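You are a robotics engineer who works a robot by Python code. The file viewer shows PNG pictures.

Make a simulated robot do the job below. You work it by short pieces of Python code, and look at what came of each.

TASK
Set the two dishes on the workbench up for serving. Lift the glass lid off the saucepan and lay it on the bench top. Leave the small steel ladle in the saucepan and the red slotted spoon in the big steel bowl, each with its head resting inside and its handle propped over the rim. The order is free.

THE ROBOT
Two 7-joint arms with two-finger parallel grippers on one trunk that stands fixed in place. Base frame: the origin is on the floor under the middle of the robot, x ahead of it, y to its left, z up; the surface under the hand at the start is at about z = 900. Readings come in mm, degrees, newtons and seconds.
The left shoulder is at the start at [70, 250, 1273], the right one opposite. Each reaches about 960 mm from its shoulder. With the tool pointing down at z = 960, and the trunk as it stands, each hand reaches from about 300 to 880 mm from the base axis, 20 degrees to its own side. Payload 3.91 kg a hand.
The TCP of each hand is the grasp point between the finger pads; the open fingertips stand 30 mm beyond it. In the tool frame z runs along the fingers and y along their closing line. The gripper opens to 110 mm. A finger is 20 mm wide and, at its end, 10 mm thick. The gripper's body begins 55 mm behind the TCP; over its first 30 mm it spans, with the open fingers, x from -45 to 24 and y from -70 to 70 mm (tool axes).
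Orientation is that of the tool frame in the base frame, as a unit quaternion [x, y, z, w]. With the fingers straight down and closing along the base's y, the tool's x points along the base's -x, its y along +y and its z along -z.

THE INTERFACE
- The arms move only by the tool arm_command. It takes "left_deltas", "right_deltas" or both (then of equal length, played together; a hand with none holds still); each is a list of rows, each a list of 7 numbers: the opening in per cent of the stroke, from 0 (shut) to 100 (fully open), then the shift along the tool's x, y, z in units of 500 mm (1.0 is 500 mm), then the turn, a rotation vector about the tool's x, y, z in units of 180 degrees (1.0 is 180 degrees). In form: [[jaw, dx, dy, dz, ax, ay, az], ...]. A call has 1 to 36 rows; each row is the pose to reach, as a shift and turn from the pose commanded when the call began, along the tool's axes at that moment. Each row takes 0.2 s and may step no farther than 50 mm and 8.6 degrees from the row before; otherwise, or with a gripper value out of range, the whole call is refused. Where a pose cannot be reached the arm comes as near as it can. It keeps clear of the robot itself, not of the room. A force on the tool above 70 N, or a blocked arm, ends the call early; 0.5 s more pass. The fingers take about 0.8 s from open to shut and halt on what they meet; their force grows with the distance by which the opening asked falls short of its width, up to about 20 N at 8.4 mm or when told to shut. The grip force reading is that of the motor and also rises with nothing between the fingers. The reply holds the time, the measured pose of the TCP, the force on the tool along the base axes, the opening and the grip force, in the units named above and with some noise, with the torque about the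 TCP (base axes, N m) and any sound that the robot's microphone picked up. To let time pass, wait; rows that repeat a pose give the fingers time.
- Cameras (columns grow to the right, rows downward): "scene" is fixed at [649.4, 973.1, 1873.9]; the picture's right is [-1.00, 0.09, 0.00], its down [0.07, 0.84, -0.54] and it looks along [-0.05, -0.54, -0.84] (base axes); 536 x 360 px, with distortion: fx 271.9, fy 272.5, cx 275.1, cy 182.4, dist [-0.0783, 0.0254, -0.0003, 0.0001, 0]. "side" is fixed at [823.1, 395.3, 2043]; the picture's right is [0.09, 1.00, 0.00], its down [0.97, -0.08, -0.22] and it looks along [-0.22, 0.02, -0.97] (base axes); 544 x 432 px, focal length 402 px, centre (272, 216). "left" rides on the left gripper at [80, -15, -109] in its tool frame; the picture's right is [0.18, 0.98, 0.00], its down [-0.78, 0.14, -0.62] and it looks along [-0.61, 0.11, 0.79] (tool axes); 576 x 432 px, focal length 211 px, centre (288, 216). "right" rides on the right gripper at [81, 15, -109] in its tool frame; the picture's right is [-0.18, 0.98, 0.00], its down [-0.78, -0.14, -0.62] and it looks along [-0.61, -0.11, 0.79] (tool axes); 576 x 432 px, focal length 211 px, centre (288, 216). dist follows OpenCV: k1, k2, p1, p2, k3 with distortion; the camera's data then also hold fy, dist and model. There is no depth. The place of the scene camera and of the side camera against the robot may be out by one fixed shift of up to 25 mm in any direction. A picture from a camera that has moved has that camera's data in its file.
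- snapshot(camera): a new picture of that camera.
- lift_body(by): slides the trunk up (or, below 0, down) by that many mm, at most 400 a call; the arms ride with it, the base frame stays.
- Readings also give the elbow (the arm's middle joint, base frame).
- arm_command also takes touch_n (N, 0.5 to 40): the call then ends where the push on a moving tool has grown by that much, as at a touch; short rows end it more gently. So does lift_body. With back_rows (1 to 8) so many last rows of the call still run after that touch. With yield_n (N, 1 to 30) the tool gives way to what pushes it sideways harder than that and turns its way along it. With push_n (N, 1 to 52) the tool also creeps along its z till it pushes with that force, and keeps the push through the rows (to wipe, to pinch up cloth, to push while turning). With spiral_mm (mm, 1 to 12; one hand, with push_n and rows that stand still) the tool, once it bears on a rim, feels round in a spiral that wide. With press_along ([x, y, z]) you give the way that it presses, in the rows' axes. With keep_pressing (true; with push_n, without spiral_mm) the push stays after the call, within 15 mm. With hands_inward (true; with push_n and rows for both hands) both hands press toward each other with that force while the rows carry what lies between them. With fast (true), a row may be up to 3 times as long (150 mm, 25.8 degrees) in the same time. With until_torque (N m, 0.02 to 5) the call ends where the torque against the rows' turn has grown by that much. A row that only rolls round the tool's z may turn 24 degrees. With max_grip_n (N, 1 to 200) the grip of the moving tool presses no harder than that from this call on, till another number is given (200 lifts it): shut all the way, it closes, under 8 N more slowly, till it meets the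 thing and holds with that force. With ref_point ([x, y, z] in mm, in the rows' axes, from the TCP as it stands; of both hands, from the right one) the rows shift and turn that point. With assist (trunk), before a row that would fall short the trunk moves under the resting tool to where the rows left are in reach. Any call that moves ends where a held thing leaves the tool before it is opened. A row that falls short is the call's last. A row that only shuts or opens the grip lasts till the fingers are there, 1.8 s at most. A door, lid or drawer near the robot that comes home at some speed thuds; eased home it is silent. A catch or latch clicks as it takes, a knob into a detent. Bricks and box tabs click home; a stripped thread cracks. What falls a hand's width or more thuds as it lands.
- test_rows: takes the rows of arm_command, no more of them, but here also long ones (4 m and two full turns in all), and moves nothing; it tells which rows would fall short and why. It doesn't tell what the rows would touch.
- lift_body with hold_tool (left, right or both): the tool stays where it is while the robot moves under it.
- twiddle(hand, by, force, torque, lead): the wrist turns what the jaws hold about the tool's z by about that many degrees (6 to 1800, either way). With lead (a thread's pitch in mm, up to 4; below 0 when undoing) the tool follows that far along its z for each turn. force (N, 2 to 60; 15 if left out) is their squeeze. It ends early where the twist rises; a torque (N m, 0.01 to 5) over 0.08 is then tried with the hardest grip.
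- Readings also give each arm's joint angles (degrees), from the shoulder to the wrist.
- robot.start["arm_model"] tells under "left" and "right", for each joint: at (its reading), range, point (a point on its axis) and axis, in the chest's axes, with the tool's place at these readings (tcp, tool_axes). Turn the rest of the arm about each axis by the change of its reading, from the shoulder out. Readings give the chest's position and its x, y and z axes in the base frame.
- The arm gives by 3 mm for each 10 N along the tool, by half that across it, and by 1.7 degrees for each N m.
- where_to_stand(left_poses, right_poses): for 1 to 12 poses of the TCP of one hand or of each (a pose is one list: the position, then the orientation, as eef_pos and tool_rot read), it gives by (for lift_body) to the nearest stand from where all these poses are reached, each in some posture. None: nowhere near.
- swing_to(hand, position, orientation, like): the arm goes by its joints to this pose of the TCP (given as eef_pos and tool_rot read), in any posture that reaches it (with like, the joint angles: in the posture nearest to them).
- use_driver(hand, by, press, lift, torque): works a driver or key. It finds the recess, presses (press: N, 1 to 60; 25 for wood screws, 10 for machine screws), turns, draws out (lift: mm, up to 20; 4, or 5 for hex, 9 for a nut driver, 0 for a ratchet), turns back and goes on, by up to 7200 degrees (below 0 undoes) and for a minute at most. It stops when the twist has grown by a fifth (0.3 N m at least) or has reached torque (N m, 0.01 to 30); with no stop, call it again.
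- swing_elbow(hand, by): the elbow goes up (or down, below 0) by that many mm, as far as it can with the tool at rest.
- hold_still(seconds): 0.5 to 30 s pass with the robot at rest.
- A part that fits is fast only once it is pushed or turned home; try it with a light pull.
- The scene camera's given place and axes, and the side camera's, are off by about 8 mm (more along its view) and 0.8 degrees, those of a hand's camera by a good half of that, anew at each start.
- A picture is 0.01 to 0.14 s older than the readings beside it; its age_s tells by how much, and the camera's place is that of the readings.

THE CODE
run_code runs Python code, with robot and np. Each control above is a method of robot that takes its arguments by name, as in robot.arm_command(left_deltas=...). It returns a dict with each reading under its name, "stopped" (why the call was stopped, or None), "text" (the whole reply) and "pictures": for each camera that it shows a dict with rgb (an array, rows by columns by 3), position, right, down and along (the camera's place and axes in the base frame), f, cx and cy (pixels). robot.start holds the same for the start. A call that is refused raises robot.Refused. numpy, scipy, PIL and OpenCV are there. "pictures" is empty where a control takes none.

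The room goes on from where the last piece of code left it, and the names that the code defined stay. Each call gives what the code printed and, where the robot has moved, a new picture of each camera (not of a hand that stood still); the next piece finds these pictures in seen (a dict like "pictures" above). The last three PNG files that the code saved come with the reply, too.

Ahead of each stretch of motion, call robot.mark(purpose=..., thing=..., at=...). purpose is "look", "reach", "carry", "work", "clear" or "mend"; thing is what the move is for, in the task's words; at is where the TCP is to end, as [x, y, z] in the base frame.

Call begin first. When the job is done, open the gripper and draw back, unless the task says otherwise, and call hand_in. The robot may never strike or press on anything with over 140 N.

Request:
begin()

```text
The code runs in /workdir/runs/start0.
time_s: 0.0
left_eef_pos: [440.2, 414.9, 1327.7]
left_tool_rot: [-0.001, 1.0, -0.001, 0.0]
left_wrist_force: [0.3, 0.6, 0.0]
left_moment: [-0.04, -0.02, 0.01]
left_grip_width: 110.0
left_finger_force: 0.0
left_joint angles: [-6.0, 121.4, 24.9, 110.9, 125.3, -93.4, 30.7]
left_elbow: [111.4, 586.6, 1485.9]
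right_eef_pos: [575.6, -46.6, 1312.9]
right_tool_rot: [0.0, 1.0, 0.0, -0.001]
right_wrist_force: [0.0, 0.1, -0.5]
right_moment: [-0.04, 0.02, 0.03]
right_grip_width: 110.1
right_finger_force: 0.0
right_joint angles: [107.9, 20.5, -80.1, 86.5, -73.7, 106.6, -110.1]
right_elbow: [431.3, -373.7, 1395.1]
trunk travel left (down, up): [-708.0, 232.0]
chest position: [4.3, 1.9, 1273.3]
chest axes: [[1.0, 0.0, -0.0034], [0.0, 1.0, -0.0012], [0.0034, 0.0012, 1.0]]
at 0 s; pictures: scene, right, left, side
```

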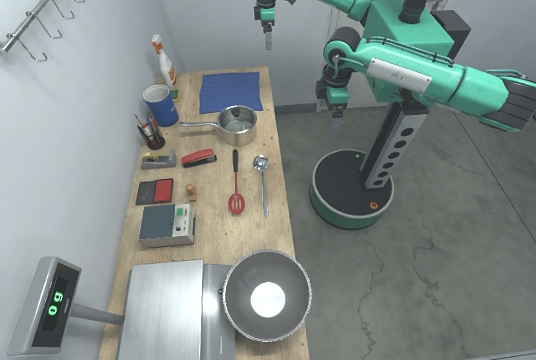

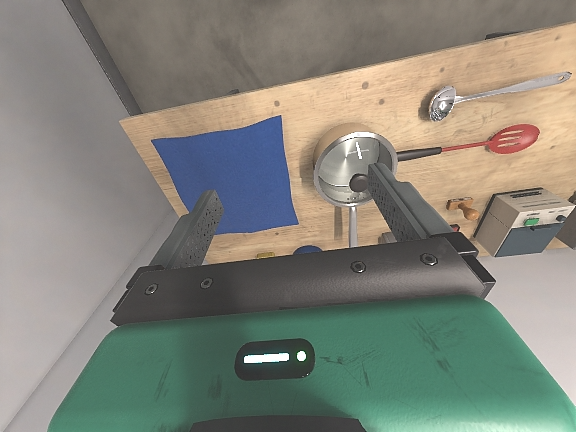

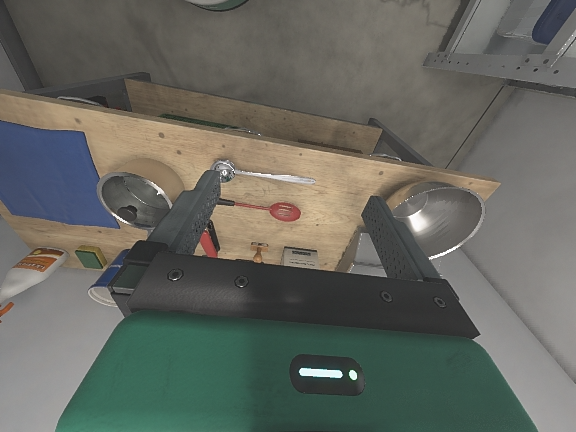

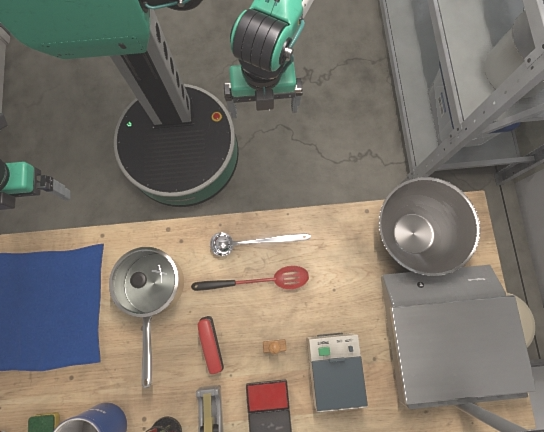

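```python
from PIL import Image
import cv2, json
S=robot.start
print(S.keys())
P0=S['pictures']
for k,v in P0.items():
    print(k,{a:(b if a!='rgb' else b.shape) for a,b in v.items()})
print(S['arm_model'])
def crop(p,box,s,name):
    im=Image.fromarray(p['rgb']).crop(box)
    im=im.resize((im.width*s,im.height*s),Image.BICUBIC); im.save(name)
crop(P0['side'],(90,210,330,400),5,'a.png')
crop(P0['scene'],(170,90,330,230),7,'b.png')
crop(P0['right'],(300,50,576,250),4,'c.png')
```

```text
dict_keys(['stopped', 'text', 'time_s', 'left_eef_pos', 'left_tool_rot', 'left_wrist_force', 'left_moment', 'left_grip_width', 'left_finger_force', 'left_joint angles', 'left_elbow', 'right_eef_pos', 'right_tool_rot', 'right_wrist_force', 'right_moment', 'right_grip_width', 'right_finger_force', 'right_joint angles', 'right_elbow', 'trunk travel left (down, up)', 'chest position', 'chest axes', 'pictures', 'arm_model'])
scene {'position': array([ 649.4,  973.1, 1873.9]), 'right': array([-0.9961,  0.0881,  0.    ]), 'down': array([ 0.0742,  0.8388, -0.5394]), 'along': array([-0.0475, -0.5373, -0.8421]), 'f': 271.9, 'cx': 275.1, 'cy': 182.4, 'fy': 272.5, 'dist': array([-0.0783,  0.0254, -0.0003,  0.0001,  0.    ]), 'model': 'radial', 'age_s': 0.053, 'rgb': (360, 536, 3)}
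right {'position': array([ 494.8,  -30.2, 1423.9]), 'right': array([ 0.1787,  0.9839, -0.0027]), 'down': array([ 0.7772, -0.1394,  0.6137]), 'along': array([ 0.6034, -0.1118, -0.7896]), 'f': 211.4, 'cx': 288.0, 'cy': 216.0, 'age_s': 0.029, 'rgb': (432, 576, 3)}
left {'position': array([ 359.1,  400. , 1436.2]), 'right': array([-1.78e-01,  9.84e-01, -6.00e-04]), 'down': array([0.7754, 0.1407, 0.6155]), 'along': array([ 0.6057,  0.1092, -0.7881]), 'f': 211.4, 'cx': 288.0, 'cy': 216.0, 'age_s': 0.033, 'rgb': (432, 576, 3)}
side {'position': array([ 823.1,  395.3, 2043. ]), 'right': array([0.0853, 0.9964, 0.    ]), 'down': array([ 0.9712, -0.0831, -0.2232]), 'along': array([-0.2224,  0.019 , -0.9748]), 'f': 401.8, 'cx': 272.0, 'cy': 216.0, 'age_s': 0.024, 'rgb': (432, 544, 3)}
{'left': {'at': [-5.95, 121.44, 24.93, 110.86, 125.34, -93.41, 30.74], 'range': [[-66.0, 170.0], [-23.0, 147.0], [-147.0, 147.0], [2.0, 144.0], [-164.0, 164.0], [-115.0, 115.0], [-172.0, 172.0]], 'point': [[65.7, 172.8, 0.8], [65.7, 248.4, 0.9], [72.0, 350.7, 63.3], [105.4, 585.0, 214.2], [214.6, 539.1, 233.4], [430.6, 410.9, 249.5], [430.9, 411.0, 194.5]], 'axis': [[0.0, -1.0, -0.0012], [0.995, 0.0001, -0.1003], [-0.0523, -0.8525, -0.5201], [0.3418, 0.4741, -0.8114], [-0.8582, 0.5093, -0.0639], [-0.5101, -0.8601, -0.0045], [-0.0061, -0.0016, 1.0]], 'slides': [False, False, False, False, False, False, False], 'tcp': [431.7, 411.2, 59.5], 'tool_axes': [[-1.0, -0.0011, -0.0061], [-0.0012, 1.0, 0.0016], [0.0061, 0.0016, -1.0]]}, 'right': {'at': [107.92, 20.51, -80.07, 86.49, -73.69, 106.65, -110.14], 'range': [[-66.0, 170.0], [-23.0, 147.0], [-147.0, 147.0], [2.0, 144.0], [-164.0, 164.0], [-115.0, 115.0], [-172.0, 172.0]], 'point': [[65.7, -176.0, 0.3], [65.7, -251.6, 0.2], [172.5, -293.7, 35.1], [427.2,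 -373.5, 122.0], [483.5, -275.1, 161.8], [566.1, -48.9, 234.7], [566.5, -48.9, 179.7]], 'axis': [[0.0, -1.0, -0.0012], [0.3109, 0.0012, -0.9504], [0.8902, -0.3508, 0.2908], [-0.3637, -0.1627, 0.9172], [0.3283, 0.899, 0.2897], [-0.9388, 0.3444, -0.0049], [0.0058, 0.0014, -1.0]], 'slides': [False, False, False, False, False, False, False], 'tcp': [567.2, -48.7, 44.7], 'tool_axes': [[-1.0, 0.0002, -0.0058], [0.0001, 1.0, 0.0014], [0.0058, 0.0014, -1.0]]}}
at 0 s; pictures: a.png, b.png, c.png
```

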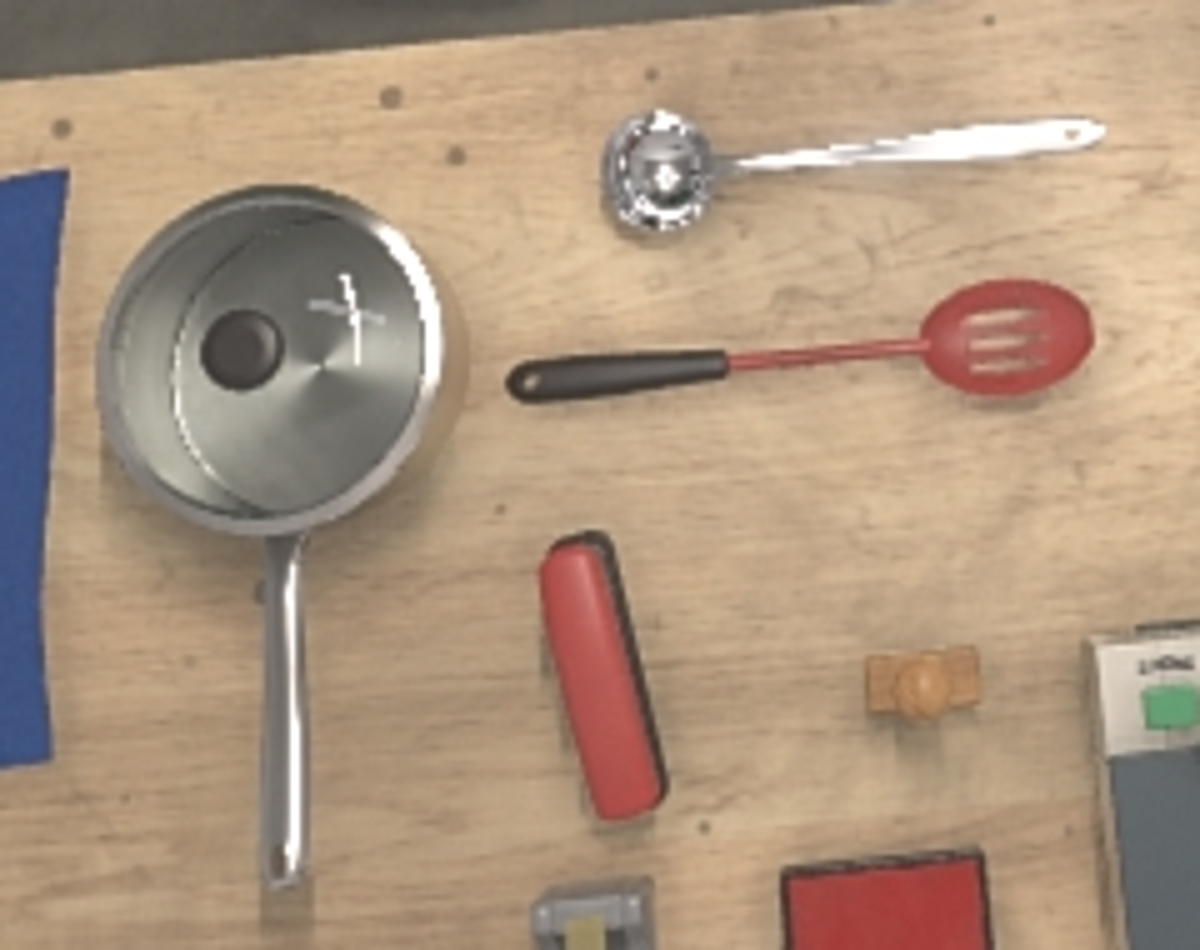

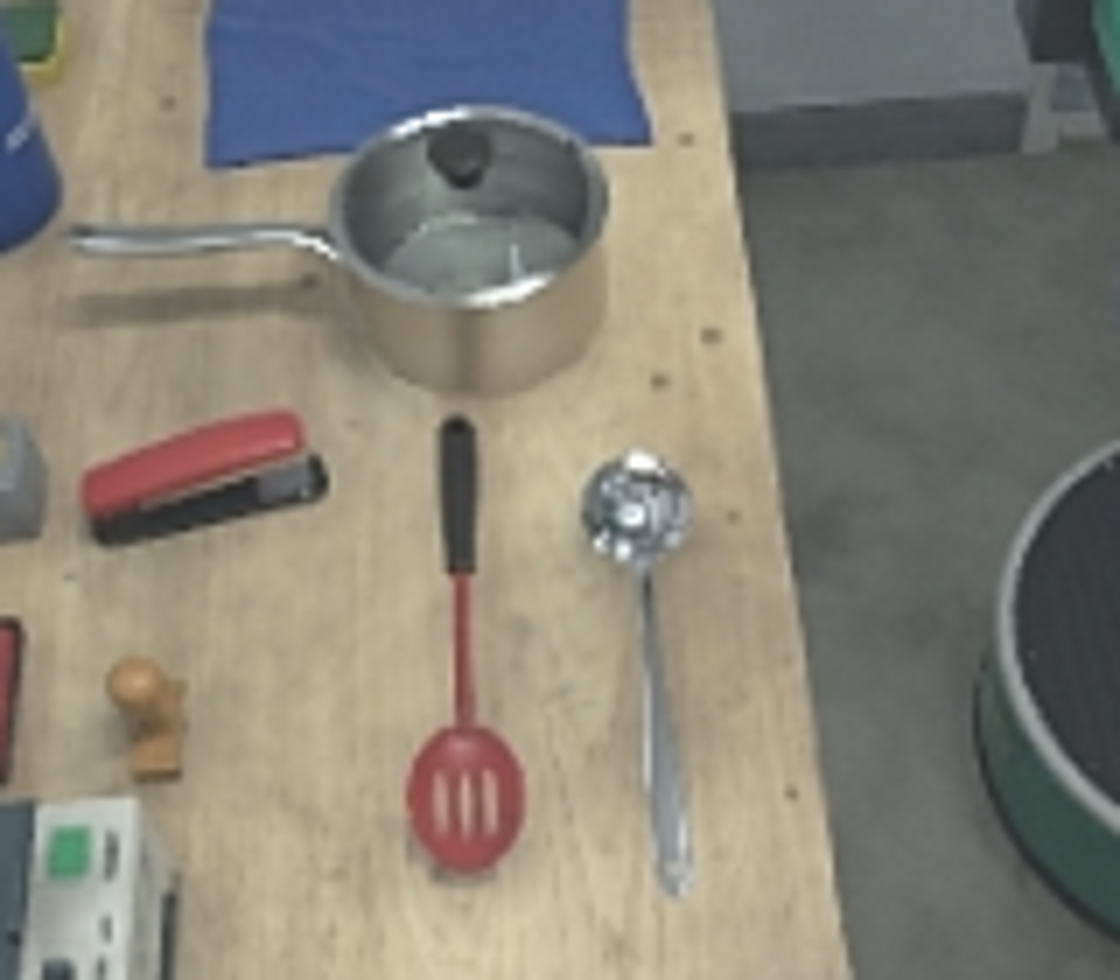

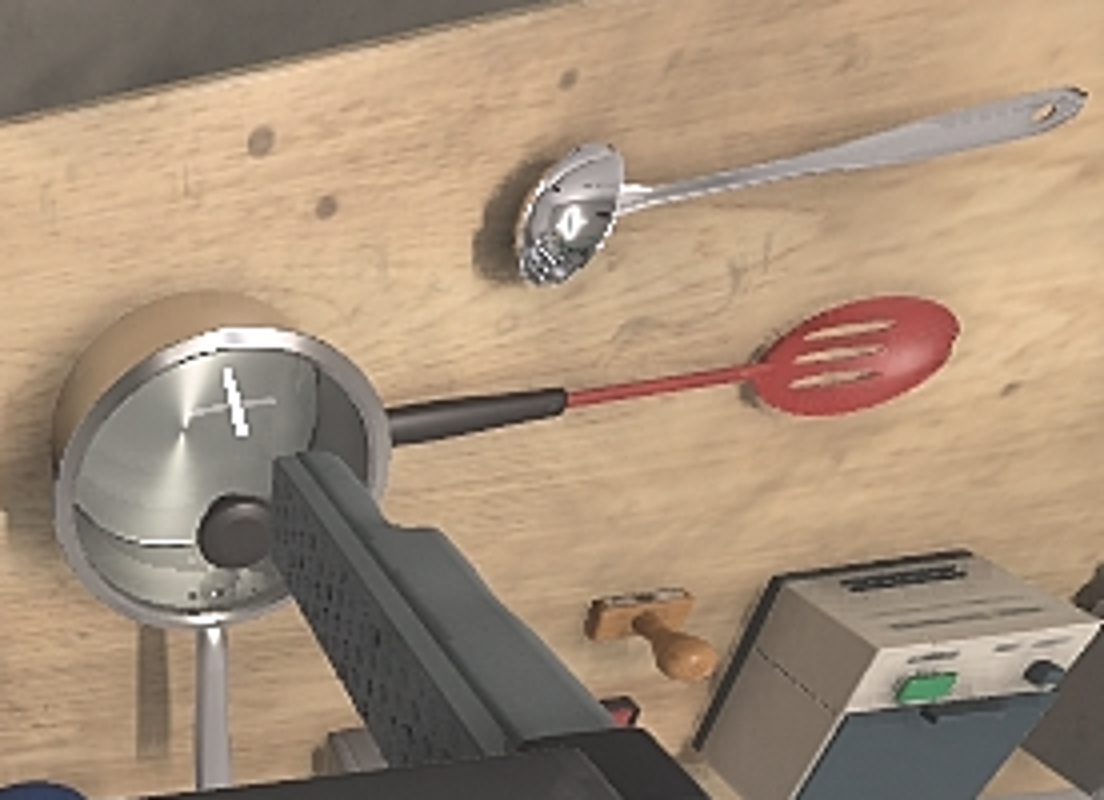

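```python
crop(P0['left'],(80,110,340,280),5,'a.png')
crop(P0['scene'],(190,220,330,360),7,'b.png')
crop(P0['side'],(300,160,544,330),5,'c.png')
```

```text
at 0 s; pictures: a.png, b.png, c.png
```

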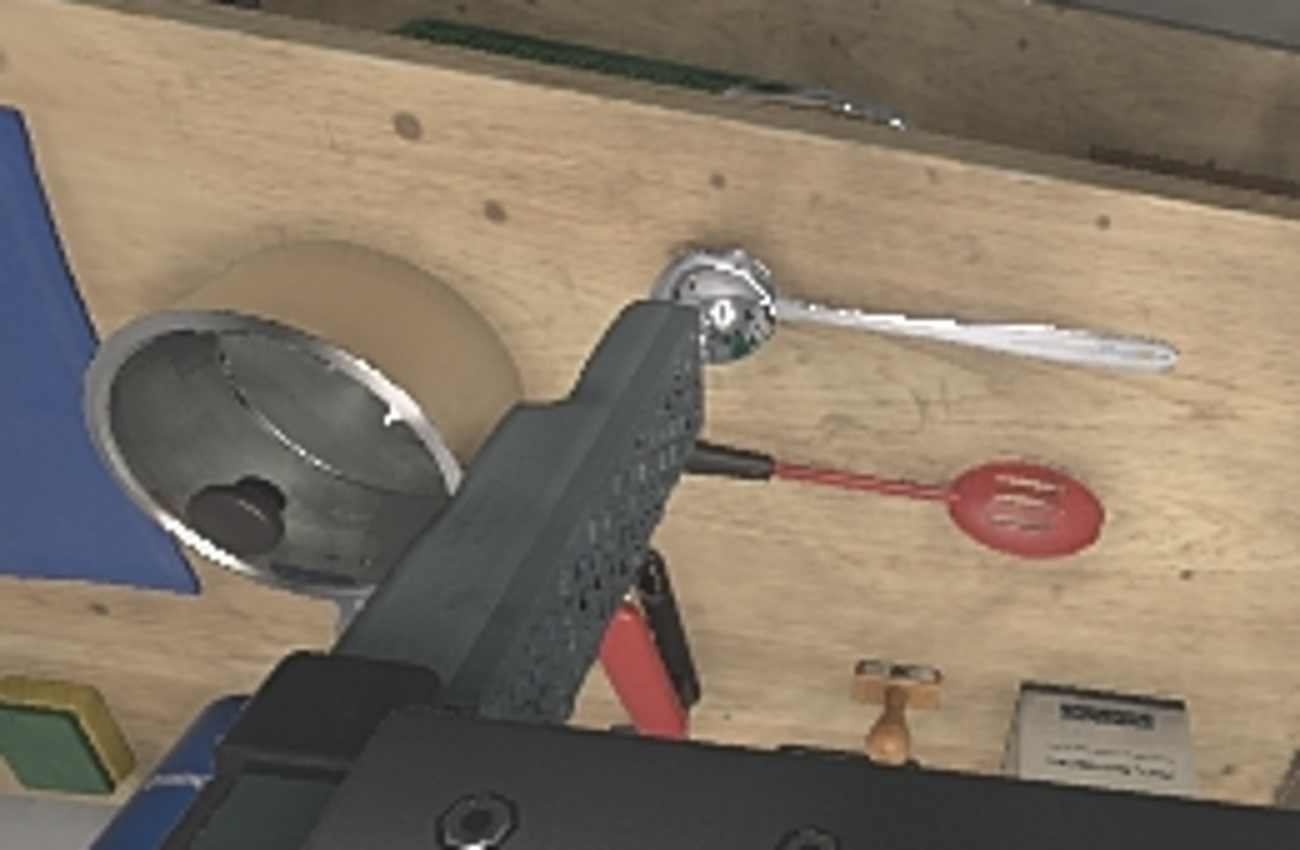

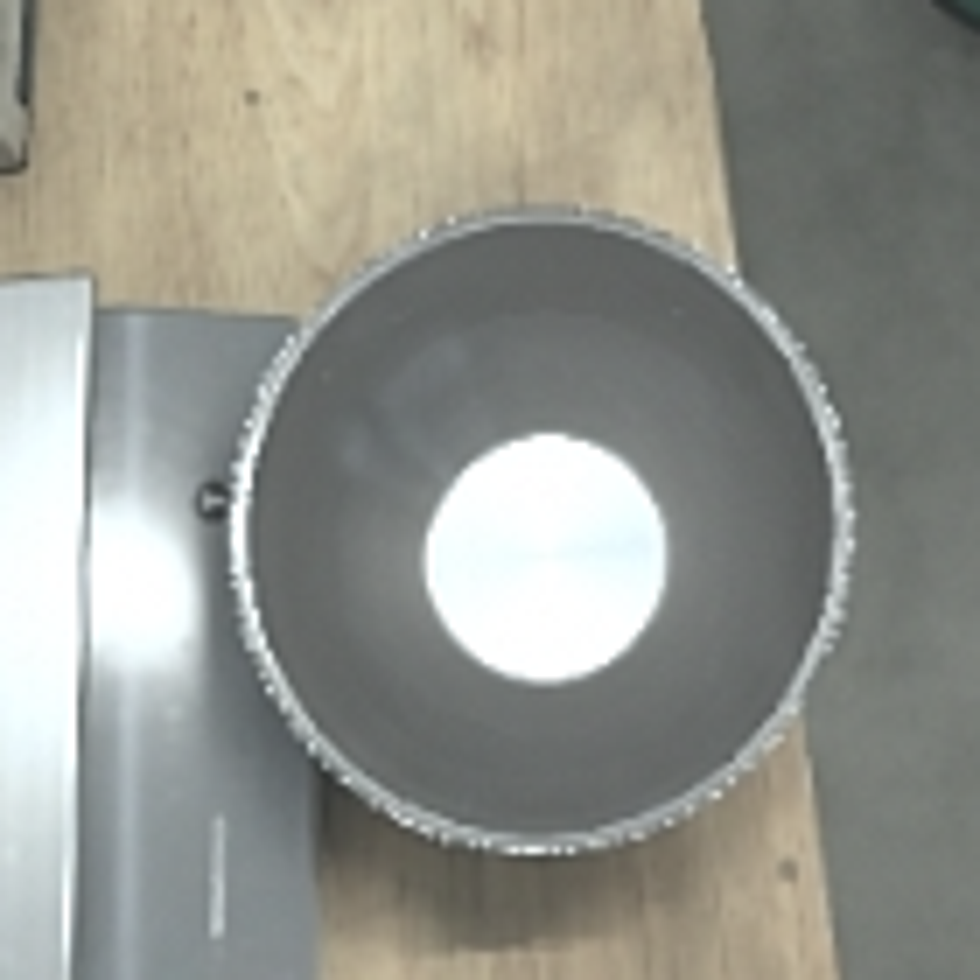

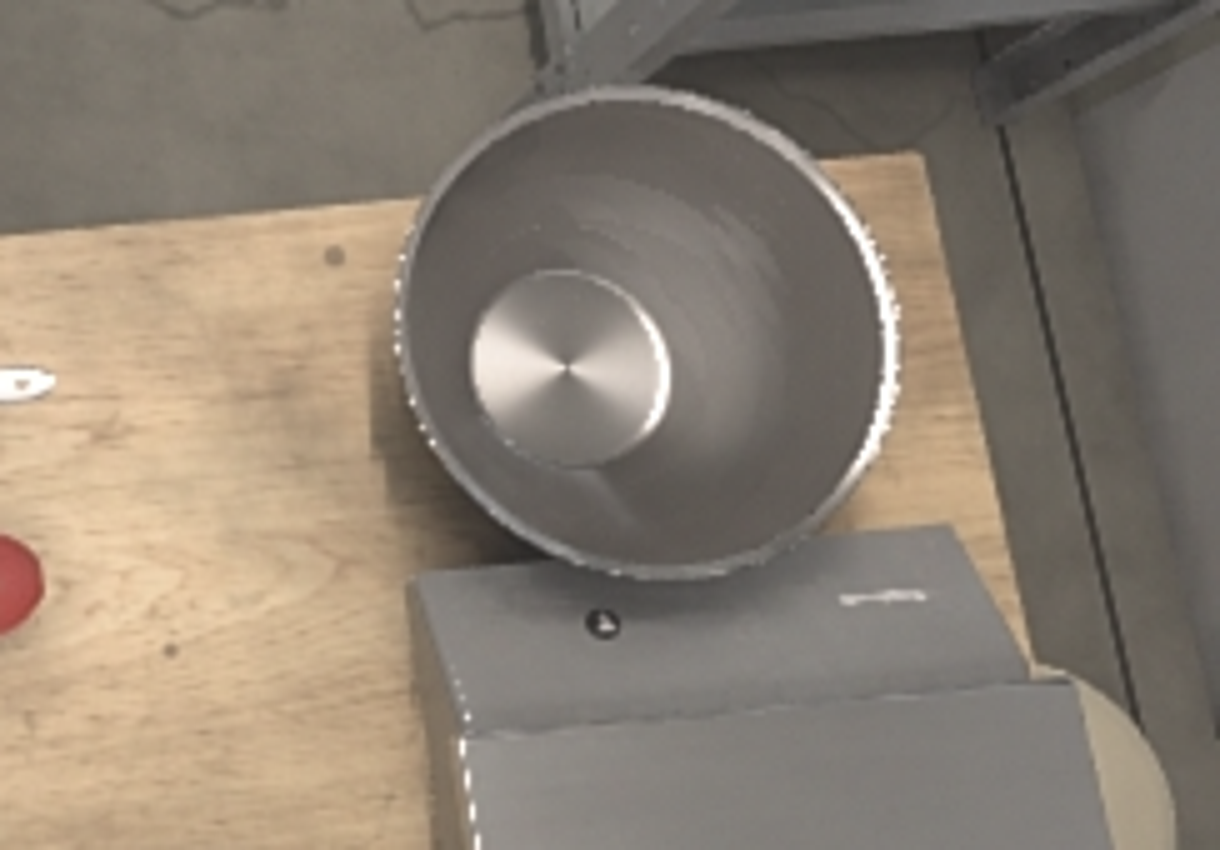

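```python
from scipy.spatial.transform import Rotation as R
from scipy.optimize import least_squares
np.set_printoptions(precision=1,suppress=True)
def cam(p,d=None):
    M=np.array([p['right'],p['down'],p['along']],float)
    u,_,vt=np.linalg.svd(M); M=u@vt
    c=dict(pos=np.array(p['position'],float),M=M,f=p['f'],fy=p.get('fy',p['f']),cx=p['cx'],cy=p['cy'],dist=p.get('dist',np.zeros(5)))
    if d is not None:
        c['pos']=c['pos']+M.T@d[:3]; c['M']=R.from_rotvec(np.radians(d[3:6])).as_matrix()@M
    return c
def proj(c,X):
    X=np.atleast_2d(X); q=(X-c['pos'])@c['M'].T
    x=q[:,0]/q[:,2]; y=q[:,1]/q[:,2]; k1,k2,p1,p2,k3=c['dist']; r2=x*x+y*y
    s=1+k1*r2+k2*r2*r2+k3*r2**3
    xd=x*s+2*p1*x*y+p2*(r2+2*x*x); yd=y*s+p1*(r2+2*y*y)+2*p2*x*y
    return np.c_[c['f']*xd+c['cx'],c['fy']*yd+c['cy']]
def ray(c,uv):
    K=np.array([[c['f'],0,c['cx']],[0,c['fy'],c['cy']],[0,0,1.]])
    n=cv2.undistortPoints(np.array([[uv]],float),K,np.array(c['dist'],float))[0,0]
    d=c['M'].T@np.array([n[0],n[1],1]); return d/np.linalg.norm(d)
def onz(c,uv,z):
    d=ray(c,uv); return c['pos']+d*(z-c['pos'][2])/d[2]
def tri(obs):
    A=np.zeros((3,3));b=np.zeros(3)
    for c,uv in obs:
        d=ray(c,uv);Q=np.eye(3)-np.outer(d,d);A+=Q;b+=Q@c['pos']
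    X=np.linalg.solve(A,b)
    r=least_squares(lambda X:np.concatenate([proj(c,X)[0]-uv for c,uv in obs]),X)
    return r.x,r.fun
def cr(x0,y0,s): return lambda X,Y:np.array([x0+X/s,y0+Y/s])
sd=cr(90,210,5); sc=cr(170,90,7); rt=cr(300,50,4); lf=cr(80,110,5); sd2=cr(300,160,5); sc2=cr(190,220,7)
pts={
'K1':dict(side=sd(390,97),scene=sc(711,335),right=rt(260,141),left=lf(407,126)),
'K2':dict(side=sd(456,156),scene=sc(660,381),right=rt(326,207),left=lf(495,211)),
'K3':dict(side=sd(652,74),scene=sc(732,517),right=rt(569,77),left=lf(717,180)),
'K4':dict(side=sd(62,128),scene=sc(686,138),right=np.array([277,103.5])),
'K5':dict(side=sd(990,20),scene=sc(792,793),left=lf(1103,221)),
'K6':dict(side=sd2(171,650),scene=sc2(252,97),left=lf(1186,575),right=rt(1008,388)),
'K7':dict(side=sd2(335,257),scene=sc2(788,869)),
'K8':dict(side=sd(704,828),scene=sc(70,577),left=lf(727,716)),
'C1':dict(side=sd(68,170),scene=sc(652,143),right=np.array([282,115.3]),left=lf(20,107)),
'C2':dict(side=sd(51,761),scene=sc(206,167),right=np.array([299,224]),left=lf(200,594)),
'sj':dict(side=sd(727,363),scene=sc(461,572),right=rt(567,401),left=lf(772,467)),
'lh':dict(side=sd(1072,133),scene=sc(675,872),right=rt(1043,111),left=lf(1150,352)),
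'knob':dict(side=sd(241,349),scene=sc(459,152),right=rt(238,532),left=lf(234,521)),
'sneck':dict(side=sd(925,346),scene=sc(464,728),right=rt(757,371),left=lf(950,496)),
'stip':dict(side=sd(1095,330),scene=sc(467,871),right=rt(960,330),left=lf(1105,518)),
'lend':dict(side=sd(1107,130),scene=sc(678,898),right=rt(1088,95),left=lf(1180,356)),
'lneck':dict(side=sd(716,168),scene=sc(641,568),right=rt(620,200),left=lf(777,308)),
}
names=['side','scene','right','left']
C0={k:cam(P0[k]) for k in names}
X0={n:tri([(C0[k],uv) for k,uv in o.items()])[0] for n,o in pts.items()}
def res(v):
    cs={k:cam(P0[k],v[6*i:6*i+6]) for i,k in enumerate(names)}
    r=[]
    for i,k in enumerate(names):
        sp,sr=(14,0.6) if i<2 else (3,0.35)
        r+=list(v[6*i:6*i+3]/sp)+list(v[6*i+3:6*i+6]/sr)
    zt=v[24]
    for j,(n,o) in enumerate(pts.items()):
        X=v[25+3*j:28+3*j]
        for k,uv in o.items(): r+=list((proj(cs[k],X)[0]-uv)/(0.35 if n[0]=='K' else 0.7))
        if n[0]=='K': r.append((X[2]-zt)/0.3)
    r.append((zt-900)/15)
    return np.array(r)
v0=np.r_[np.zeros(24),900,np.concatenate(list(X0.values()))]
sol=least_squares(res,v0); v=sol.x
print(sol.cost, v[24]); D={k:v[6*i:6*i+6] for i,k in enumerate(names)}; print({k:list(np.round(d,2)) for k,d in D.items()})
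C={k:cam(P0[k],D[k]) for k in names}
for j,n in enumerate(pts): print(n,X0[n],v[25+3*j:28+3*j])
```

```text
5008.798057738994 946.316688940871
{'side': [np.float64(-384.77), np.float64(114.16), np.float64(22.41), np.float64(-7.41), np.float64(-20.29), np.float64(1.48)], 'scene': [np.float64(90.73), np.float64(49.25), np.float64(159.51), np.float64(-3.65), np.float64(4.04), np.float64(-0.78)], 'right': [np.float64(14.98), np.float64(0.05), np.float64(7.99), np.float64(-2.1), np.float64(-2.43), np.float64(-0.61)], 'left': [np.float64(6.92), np.float64(4.37), np.float64(-14.39), np.float64(0.28), np.float64(0.02), np.float64(-0.21)]}
K1 [578.6 117.6 903.4] [562.1 142.5 946.1]
K2 [616.4 154.3 903.7] [596.5 176.6 946.1]
K3 [577.8 268.8 906. ] [560.  285.4 946.5]
K4 [579.9 -71.2 912.1] [567.4 -26.1 946.3]
K5 [563.  465.7 909.2] [543.2 476.7 947.9]
K6 [791.4 572.8 907.8] [756.7 577.4 948.2]
K7 [424.6 933.5  28.9] [526.8 850.8 943.9]
K8 [992.2 271.5 900.8] [944.7 274.8 945.6]
C1 [604.8 -67.4 902.3] [586.1 -24.3 950.8]
C2 [927.6 -74.9 905.8] [871.5 -29.6 957.9]
sj [747.3 302.3 917.1] [716.9 314.2 956.8]
lh [634.1 507.4 909. ] [610.1 511.3 959.2]
knob [ 730.2   74.4 1039.9] [ 710.4   84.6 1056.4]
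sneck [748.5 410.5 916.3] [716.8 417.5 960.2]
stip [743.1 507.2 925.1] [711.  509.6 971.7]
lend [632.  525.7 909.8] [608.1 528.1 961.4]
lneck [638.2 303.5 915.8] [615.7 317.1 956.6]
at 0 s; pictures: none, as the robot has not moved
```

```python
del pts['K7']; del X0['K7']
v0=np.r_[np.zeros(24),900,np.concatenate(list(X0.values()))]
sol=least_squares(res,v0); v=sol.x
print(sol.cost, v[24]); D={k:v[6*i:6*i+6] for i,k in enumerate(names)}; print({k:np.round(d,2).tolist() for k,d in D.items()})
C={k:cam(P0[k],D[k]) for k in names}
XP={}
for j,n in enumerate(pts):
    XP[n]=v[25+3*j:28+3*j]
    print(n,XP[n],{k:np.round(proj(C[k],XP[n])[0]-uv,1).tolist() for k,uv in pts[n].items()})
crop(P0['left'],(350,150,520,280),7,'a.png')
```

```text
16.22145701862987 900.4812545337896
{'side': [5.95, 1.62, -3.65, 0.1, 0.1, -0.22], 'scene': [4.99, 5.55, 3.94, 0.26, -0.18, -0.54], 'right': [0.88, 0.28, 1.88, -0.02, 0.21, 0.13], 'left': [-0.74, -0.36, -2.11, 0.27, 0.12, 0.14]}
K1 [579.6 116.7 900.5] {'side': [-0.0, 0.1], 'scene': [-0.1, -0.1], 'right': [0.1, 0.0], 'left': [-0.0, -0.1]}
K2 [617.5 153.6 900.5] {'side': [0.0, 0.0], 'scene': [-0.2, -0.0], 'right': [0.1, -0.1], 'left': [-0.1, 0.0]}
K3 [579.2 268.9 900.5] {'side': [-0.1, 0.0], 'scene': [0.1, -0.1], 'right': [0.0, 0.1], 'left': [0.1, -0.1]}
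K4 [580.3 -73.3 900.5] {'side': [-0.1, -0.1], 'scene': [0.0, 0.1], 'right': [0.0, 0.1]}
K5 [564.9 468.1 900.5] {'side': [-0.0, 0.1], 'scene': [-0.1, 0.2], 'left': [-0.0, -0.1]}
K6 [794.8 575.6 900.5] {'side': [-0.1, 0.3], 'scene': [-0.1, -0.0], 'left': [-0.0, -0.0], 'right': [0.1, -0.3]}
K8 [994.  272.5 900.5] {'side': [0.1, 0.0], 'scene': [0.1, -0.1], 'left': [-0.1, 0.1]}
C1 [604.9 -68.  902.9] {'side': [0.2, -0.4], 'scene': [0.1, 0.1], 'right': [-0.5, -0.1], 'left': [0.1, 0.6]}
C2 [928.1 -75.9 905.8] {'side': [-0.2, -0.1], 'scene': [-0.1, 0.1], 'right': [0.1, -0.1], 'left': [0.1, 0.1]}
sj [749.5 302.7 912.1] {'side': [0.1, -0.1], 'scene': [-0.0, 0.1], 'right': [-0.2, -0.3], 'left': [-0.1, 0.5]}
lh [636.5 510.1 901.3] {'side': [0.5, 0.2], 'scene': [-0.3, -0.2], 'right': [-0.0, -0.5], 'left': [-0.4, 0.2]}
knob [ 730.5   73.7 1039.5] {'side': [0.1, 0.2], 'scene': [0.1, -0.1], 'right': [0.1, 0.2], 'left': [-0.1, -0.3]}
sneck [751.1 411.8 910.1] {'side': [-0.4, 0.4], 'scene': [-0.2, 0.1], 'right': [0.2, -0.4], 'left': [0.0, 0.0]}
stip [746.  509.5 918.2] {'side': [0.3, -1.6], 'scene': [1.0, 0.5], 'right': [-0.6, 1.3], 'left': [0.3, 0.5]}
lend [634.5 528.6 902.1] {'side': [-0.2, -0.5], 'scene': [0.2, 0.3], 'right': [0.0, 0.4], 'left': [0.1, -0.1]}
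lneck [640.  304.  910.3] {'side': [0.2, 0.2], 'scene': [-0.2, -1.0], 'right': [-0.1, 0.1], 'left': [0.5, -0.4]}
at 0 s; pictures: a.png
```

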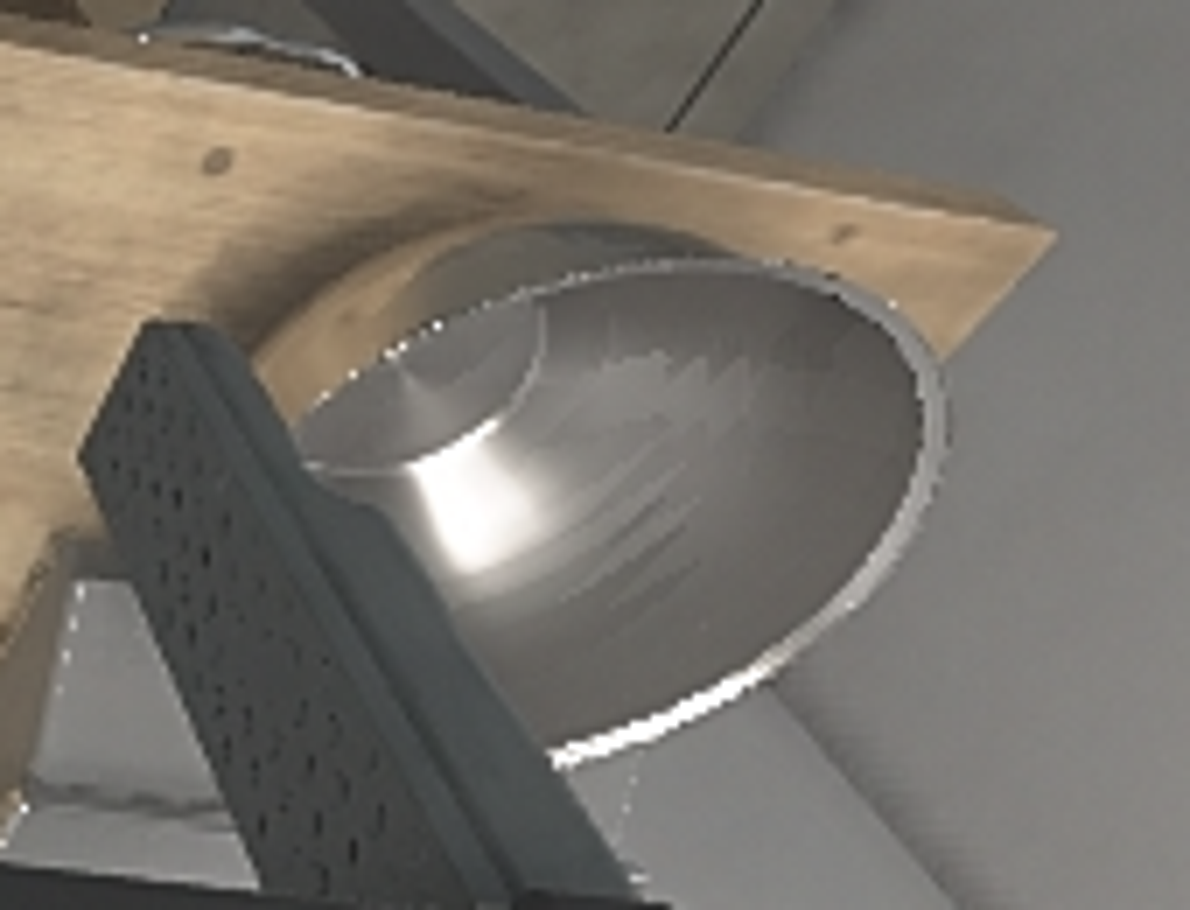

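```python
lf2=cr(350,150,7)
def fitcircle(obs,x0,fixz=None):
    def f(p):
        r=[]
        z=p[2] if fixz is None else fixz
        for c,uvs in obs:
            for uv in uvs:
                X=onz(c,uv,z); r.append(np.hypot(X[0]-p[0],X[1]-p[1])-p[3])
        return np.array(r)
    s=least_squares(f,x0); return s.x,np.round(s.fun,1)
bowl=fitcircle([(C['side'],[sd2(*p) for p in [(396,320),(630,85),(899,340),(670,581),(470,500),(820,170),(450,165),(830,520)]]),
 (C['scene'],[sc2(*p) for p in [(230,535),(540,206),(852,530),(540,856),(320,765),(765,302)]]),
 (C['left'],[lf2(*p) for p in [(950,420),(700,256),(560,770),(850,620),(400,345)]])],[620,830,1020,130])
print('bowl rim',bowl)
print('bowl inner',fitcircle([(C['scene'],[sc2(*p) for p in [(249,535),(540,224),(833,530),(540,833)]])],[620,830,1020,130],bowl[0][2]))
print('bowl base',fitcircle([(C['side'],[sd2(*p) for p in [(471,365),(570,269),(671,372),(575,468)]]),
 (C['scene'],[sc2(*p) for p in [(425,558),(547,433),(668,558),(547,685)]]),(C['left'],[lf2(*p) for p in [(545,330),(495,420),(410,465),(340,471)]])],[620,830,905,50]))
pan=fitcircle([(C['side'],[sd(*p) for p in [(97,370),(285,184),(444,350),(265,536)]]),
 (C['scene'],[sc(*p) for p in [(329,210),(470,104),(609,200),(470,309)]]),
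 (C['right'],[rt(*p) for p in [(55,495),(240,327),(392,450),(200,628)]]),
 (C['left'],[lf(*p) for p in [(85,400),(200,310),(330,597),(400,400),(180,540)]])],[730,74,1000,88])
print('lid rim',pan)
print('knob',fitcircle([(C['side'],[sd(*p) for p in [(201,349),(241,309),(241,390),(282,349)]]),(C['right'],[rt(*p) for p in [(198,535),(238,493),(238,570)]]),(C['left'],[lf(*p) for p in [(186,510),(245,555),(284,527)]])],[730,74,1040,20]))
print('pan floor centre',tri([(C['side'],sd(322,367)),(C['right'],rt(183,432))]))
print('bowl floor centre',tri([(C['side'],sd2(568,368)),(C['scene'],sc2(547,558)),(C['left'],lf2(402,372))]))
print('handle end',tri([(C['side'],sd(284,888)),(C['scene'],sc(68,238))]))
print('spoon end',tri([(C['side'],sd(505,383)),(C['scene'],sc(457,416))]))
print('knob base',tri([(C['left'],lf(258,497)),(C['scene'],sc(463,172))]))
# ortho image
def ortho(c,rgb,z,x0,x1,y0,y1,s):
    xs=np.arange(x0,x1,1/s); ys=np.arange(y0,y1,1/s)
    Y,X=np.meshgrid(ys,xs); uv=proj(c,np.c_[X.ravel(),Y.ravel(),np.full(X.size,z)])-0.5
    im=cv2.remap(rgb,uv[:,0].reshape(X.shape).astype('f'),uv[:,1].reshape(X.shape).astype('f'),cv2.INTER_CUBIC)
    return im
im=ortho(C['side'],P0['side']['rgb'],900.5,480,1150,-400,1100,1)
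for x in range(500,1150,100):
    cv2.line(im,(0,x-480),(1500,x-480),(0,255,0),1); cv2.putText(im,str(x),(2,x-482),0,0.45,(255,255,0))
for y in range(-400,1100,100):
    cv2.line(im,(y+400,0),(y+400,700),(0,255,0),1); cv2.putText(im,str(y),(y+402,12),0,0.45,(255,255,0))
Image.fromarray(im).save('a.png')
im=ortho(C['scene'],P0['scene']['rgb'],900.5,480,1250,-600,1100,1)
for x in range(500,1250,100):
    cv2.line(im,(0,x-480),(1700,x-480),(0,255,0),1); cv2.putText(im,str(x),(2,x-482),0,0.45,(255,255,0))
for y in range(-600,1100,100):
    cv2.line(im,(y+600,0),(y+600,800),(0,255,0),1); cv2.putText(im,str(y),(y+602,12),0,0.45,(255,255,0))
Image.fromarray(im).save('b.png')
```

```text
bowl rim (array([ 656.2,  822.6, 1026.8,  130.5]), array([-0.4,  0.7, -1.6, -0.3,  2.2, -1.6, -0.4, -0.7, -1.1, -0.9,  1.7,
        1.6,  0.9,  0.7, -1.2, -0.7, -0.1,  1.7, -0.5]))
bowl inner (array([ 654.9,  824.1, 1063.6,  122.7]), array([ 0., -0.,  0., -0.]))
bowl base (array([655.5, 824.2, 902.8,  57.6]), array([-1. ,  1.4,  0.9,  0.3,  0.6, -0.1,  0.2, -0.7, -1.1, -0.6, -0.2,
        0.3]))
lid rim (array([730.8,  74.3, 997.6,  89.5]), array([-0.8, -0.1,  0.7,  0.9, -1. ,  1.5,  1.2,  3.3,  1. ,  0.4,  0.5,
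       -0.2, -0.6, -0.6, -1.6, -4.5,  0. ]))
knob (array([ 730.4,   74.4, 1040. ,   21.2]), array([-0.6, -1.1, -1.4, -1.6,  0.1,  1.7,  1.1, -0.2,  0.9,  1. ]))
pan floor centre (array([732. ,  74.1, 904.8]), array([-0.3,  0.3,  0.2, -0.3]))
bowl floor centre (array([656. , 824. , 902.6]), array([ 0.2,  0.2, -0.2, -0.3,  0.3, -0.3]))
handle end (array([989.1,  75.5, 993.9]), array([-0.1, -0.2, -0.5,  0.2]))
spoon end (array([749.7, 178. , 910.4]), array([ 0.,  0.,  0., -0.]))
knob base (array([ 730.4,   74.7, 1021.7]), array([-0.1,  0.1,  0.1,  0.2]))
at 0 s; pictures: a.png, b.png
```

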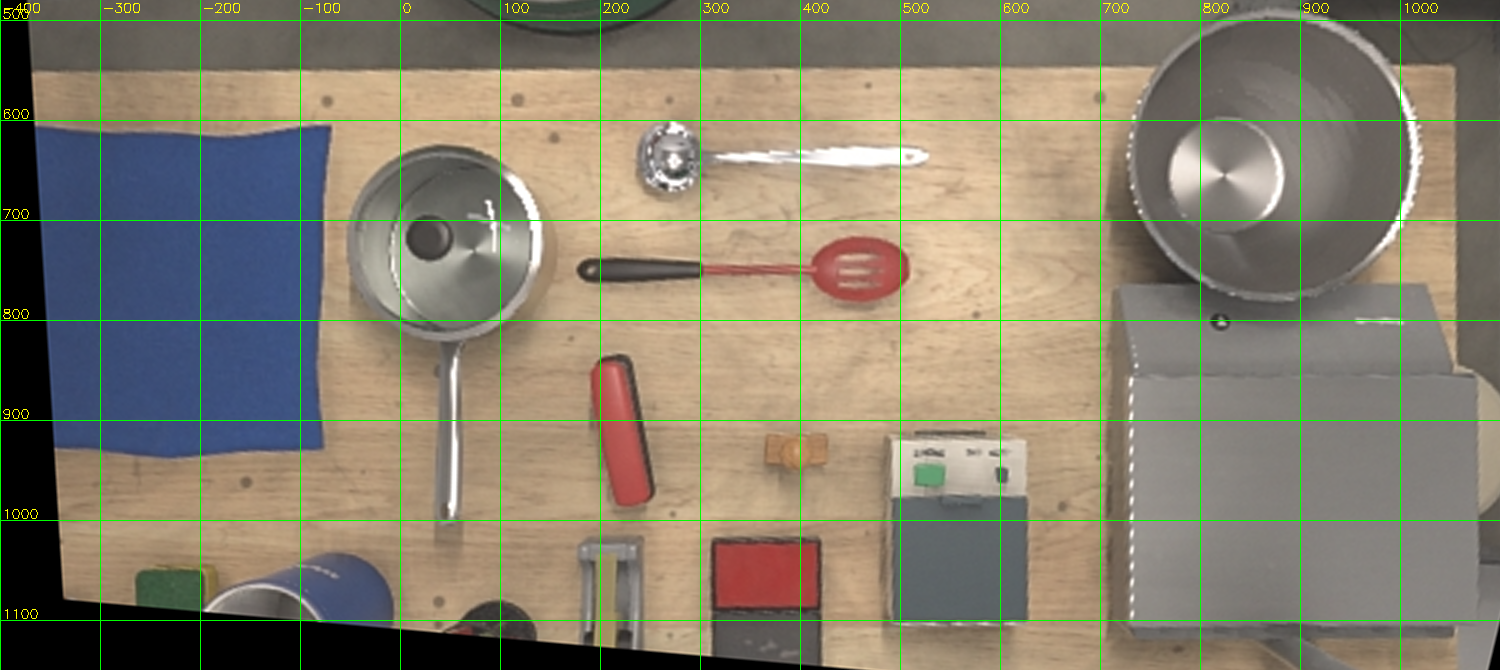

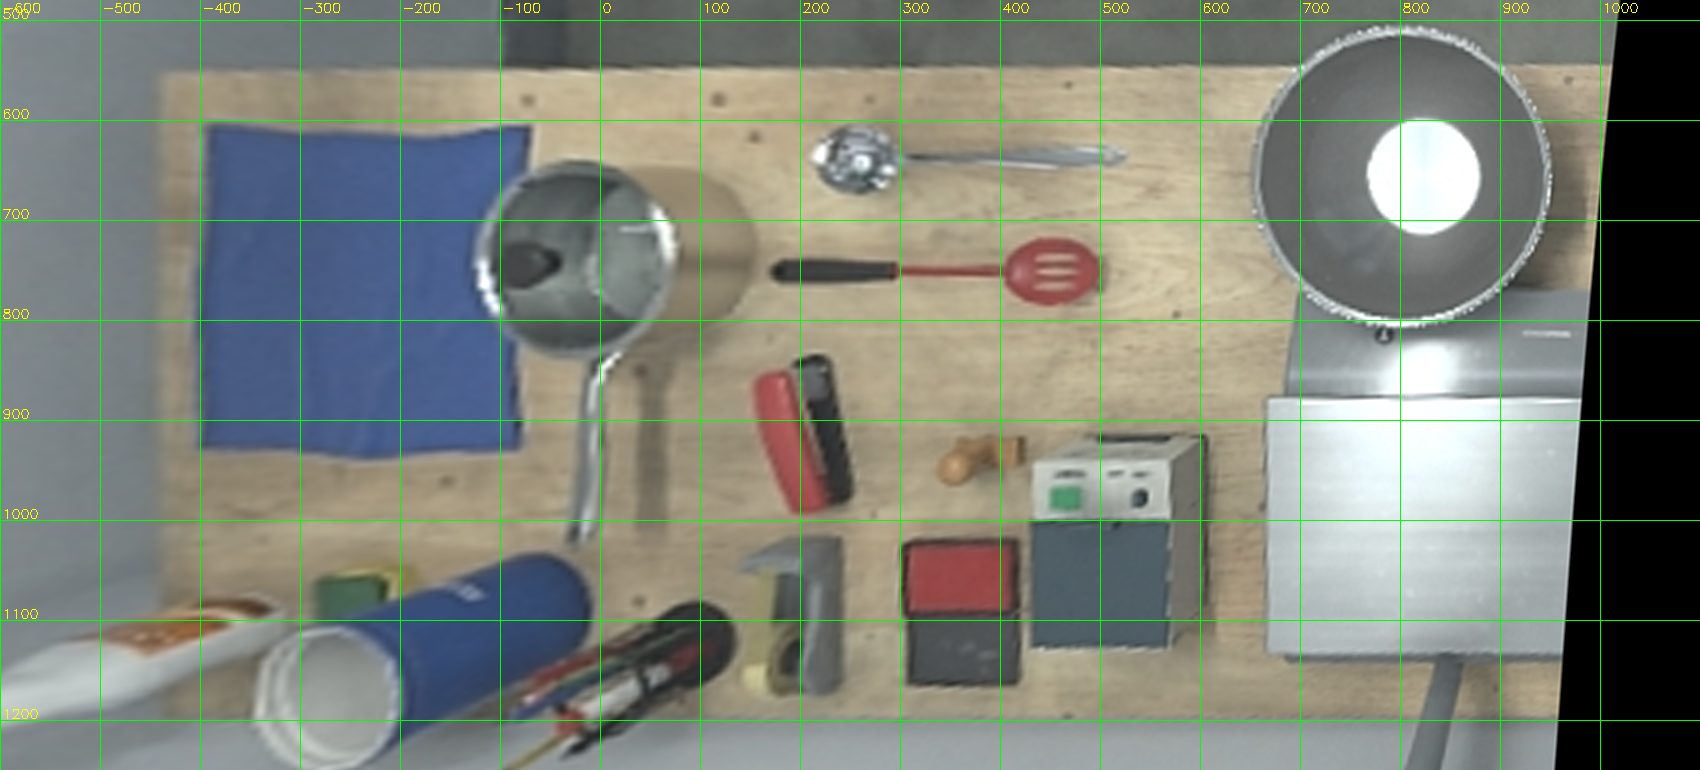

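```python
BC=np.array([656.,823.5]); PC=np.array([730.8,74.3]); ZT=900.5
sil=[lf2(*p) for p in [(255,360),(290,322),(330,291),(380,260),(440,235),(500,223),(560,220),(620,225),(680,238),(730,254)]]
for z in [903,906,910,915,920,930,940,950,960,980,1000]:
    print(z, np.round(min(np.linalg.norm(onz(C['left'],uv,z)[:2]-BC) for uv in sil),1))
Rdown=R.from_quat([0,1,0,0])
def Rx(a): return R.from_euler('x',a,degrees=True)
def Ry(a): return R.from_euler('y',a,degrees=True)
def Rz(a): return R.from_euler('z',a,degrees=True)
Rg=Rz(-90)*Rdown
print(Rg.as_matrix())
cmd={'p':np.array(S['left_eef_pos'],float),'R':R.from_quat(S['left_tool_rot']),'j':100.}
def to_rows(poses,base=None):
    b=base or cmd; rows=[]
    for p,Rr,j in poses:
        d=b['R'].inv().apply(np.array(p)-b['p'])/500; a=(b['R'].inv()*Rr).as_rotvec()/np.pi
        rows.append([float(j)]+d.tolist()+a.tolist())
    return rows
Rs=Rx(10)*Rg
Rp=Rz(-20)*Rx(-30)*Rs
u=Rz(-20).apply([0,1,0])
pp=np.r_[BC,1072]-u*150
poses=[([750,235,1010],Rs,40),([750,240,932],Rs,40),([730,330,1090],Rs,0),(pp+[0,0,60],Rz(-20)*Rx(-10)*Rs,0),(pp,Rp,0),(pp+[0,10,60],Rp,40),([731,74,1120],Rg,60),([731,74,1052],Rg,60),([782,400,1080],Rg,0),([782,400,957],Rg,0),([638,385,932],Rg,30),([731,115,1100],Rx(30)*Rg,0),([731,115,995],Rx(30)*Rg,0)]
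print(robot.test_rows(left_deltas=to_rows(poses))['text'])
print(robot.where_to_stand(left_poses=[list(map(float,p))+r.as_quat().tolist() for p,r,j in poses[1:]])['text'])
```

```text
903 60.3
906 62.9
910 66.3
915 70.6
920 74.9
930 83.4
940 92.0
950 99.7
960 105.1
980 112.4
1000 118.1
[[-0.  1.  0.]
 [ 1.  0.  0.]
 [ 0.  0. -1.]]
left hand would fall short: row 1, 2, 3, 5, 7, 8, 9, 10, 11, 12, 13 (row 1: joint 1, 2 at its end (1 is at the shoulder); short by 122.0 mm and 22.0 degrees; another posture of the arm reaches the last pose; with assist the robot looks for a place from which the rows are in reach)
by: None
at 0 s; pictures: scene, side
```

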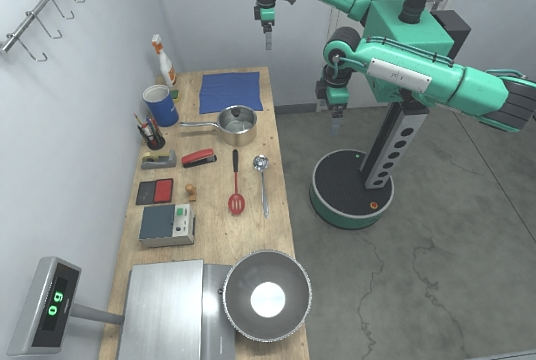

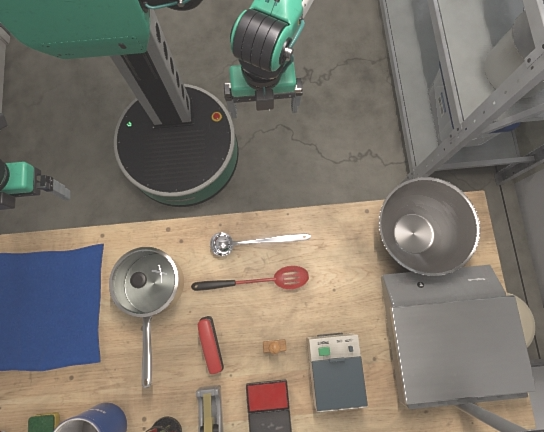

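```python
AM=S['arm_model']; CH=np.array(S['chest position']); CA=np.array(S['chest axes']).T
def fk(q,h='left',dz=0,allp=False):
    m=AM[h]; Rm=np.eye(3); t=np.zeros(3); P=[]
    for i in range(7):
        a=np.array(m['axis'][i]); a/=np.linalg.norm(a); p=np.array(m['point'][i])
        P.append(Rm@p+t)
        Ri=R.from_rotvec(a*np.radians(q[i]-m['at'][i])).as_matrix()
        t=t+Rm@(p-Ri@p); Rm=Rm@Ri
    tcp=CA@(Rm@np.array(m['tcp'])+t)+CH+[0,0,dz]
    Rt=R.from_matrix(CA@Rm@np.array(m['tool_axes']).T)
    if allp: return tcp,Rt,[CA@p+CH+[0,0,dz] for p in P]
    return tcp,Rt
print(fk(S['left_joint angles'],allp=True)); print(fk(S['right_joint angles'],'right',allp=True))
def ik(p,Rr,q0,h='left',dz=0,w=0.02):
    rg=np.array(AM[h]['range']); 
    def f(q):
        a,b=fk(q,h,dz); return np.r_[a-np.array(p),np.degrees((b*Rr.inv()).as_rotvec())*4,(q-q0)*w]
    s=least_squares(f,np.clip(q0,rg[:,0]+1,rg[:,1]-1),bounds=(rg[:,0],rg[:,1]))
    return s.x,np.linalg.norm(s.fun[:6])
q=np.array([90,30,70,50,70,-80,0.])
for p,r,j in poses:
    q,e=ik(p,r,q); print(np.array(p),q,round(e,1),fk(q,allp=True)[2][3], robot.where_to_stand(left_poses=[list(map(float,p))+r.as_quat().tolist()])['text'])
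```

```text
(array([ 436.2,  413.3, 1330.1]), Rotation.from_matrix(array([[-1., -0.,  0.],
                            [-0.,  1.,  0.],
                            [-0.,  0., -1.]])), [array([  70. ,  174.7, 1273.7]), array([  70. ,  250.3, 1273.7]), array([  76.6,  352.7, 1335.9]), array([ 110.6,  587.3, 1486.2]), array([ 219.9,  541.4, 1504.9]), array([ 435.9,  413.2, 1520.1]), array([ 436. ,  413.2, 1465.1])])
(array([ 571.7,  -46.6, 1315.7]), Rotation.from_matrix(array([[-1.,  0.,  0.],
                            [ 0.,  1.,  0.],
                            [-0.,  0., -1.]])), [array([  70. , -174.1, 1273.6]), array([  70. , -249.7, 1273.6]), array([ 176.9, -291.7, 1308.1]), array([ 432. , -371.4, 1394.2]), array([ 488.4, -272.9, 1433.6]), array([ 571.3,  -46.6, 1505.7]), array([ 571.5,  -46.6, 1450.7])])
[ 750  235 1010] [106.1 -23.  142.4  60.3  38.8  58.6  75.9] 0.0 [ 432.6  105.3 1362.2] by: 0.0
[750 240 932] [ 98.1 -21.1 142.2  56.   39.1  54.   77.5] 0.0 [ 446.1  118.  1311.5] by: -100.0
[ 730  330 1090] [115.1 -17.3 141.2  67.8  37.3  60.1  65.4] 0.0 [ 425.9  143.7 1423.1] by: 0.0
[ 604.7  682.5 1132. ] [122.2  22.3 138.2  59.3  26.8  66.1  17.6] 0.0 [ 386.6  414.4 1455.8] by: 0.0
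[ 604.7  682.5 1072. ] [107.2  33.5 147.   36.2  31.   89.7  19.7] 0.0 [ 387.8  480.2 1354.4] by: None
[ 604.7  692.5 1132. ] [110.7  34.4 145.1  31.8  29.6  96.1  21.3] 0.0 [ 378.3  485.9 1372.7] by: None
[ 731   74 1120] [108.2 -23.  147.   37.2  41.2  85.3  90.2] 49.7 [ 429.1  104.1 1373.8] by: 0.0
[ 731   74 1052] [102.5 -23.  147.   37.2  41.2  79.7  90. ] 49.8 [ 437.3  104.1 1337.8] by: 0.0
[ 782  400 1080] [107.   -1.  142.6  44.6  38.1  71.1  64. ] 0.0 [ 457.3  255.6 1375.2] by: 0.0
[782 400 957] [ 95.5   0.9 144.5  39.4  40.   63.9  64.9] 0.0 [ 469.4  268.  1296.1] by: -100.0
[638 385 932] [108.4  -9.  147.   83.1  54.3  43.4  41.5] 0.0 [ 451.9  198.7 1382.7] by: 0.0
[ 731  115 1100] [ 96.7 -23.  147.   18.3   7.9  96.8 105.2] 52.7 [ 441.8  104.1 1300.6] by: 0.0
[731 115 995] [ 87.9 -23.  147.   18.1   5.4  88.7 109.7] 45.1 [ 441.6  104.1 1243.2] by: -100.0
at 0 s; pictures: scene, side
```

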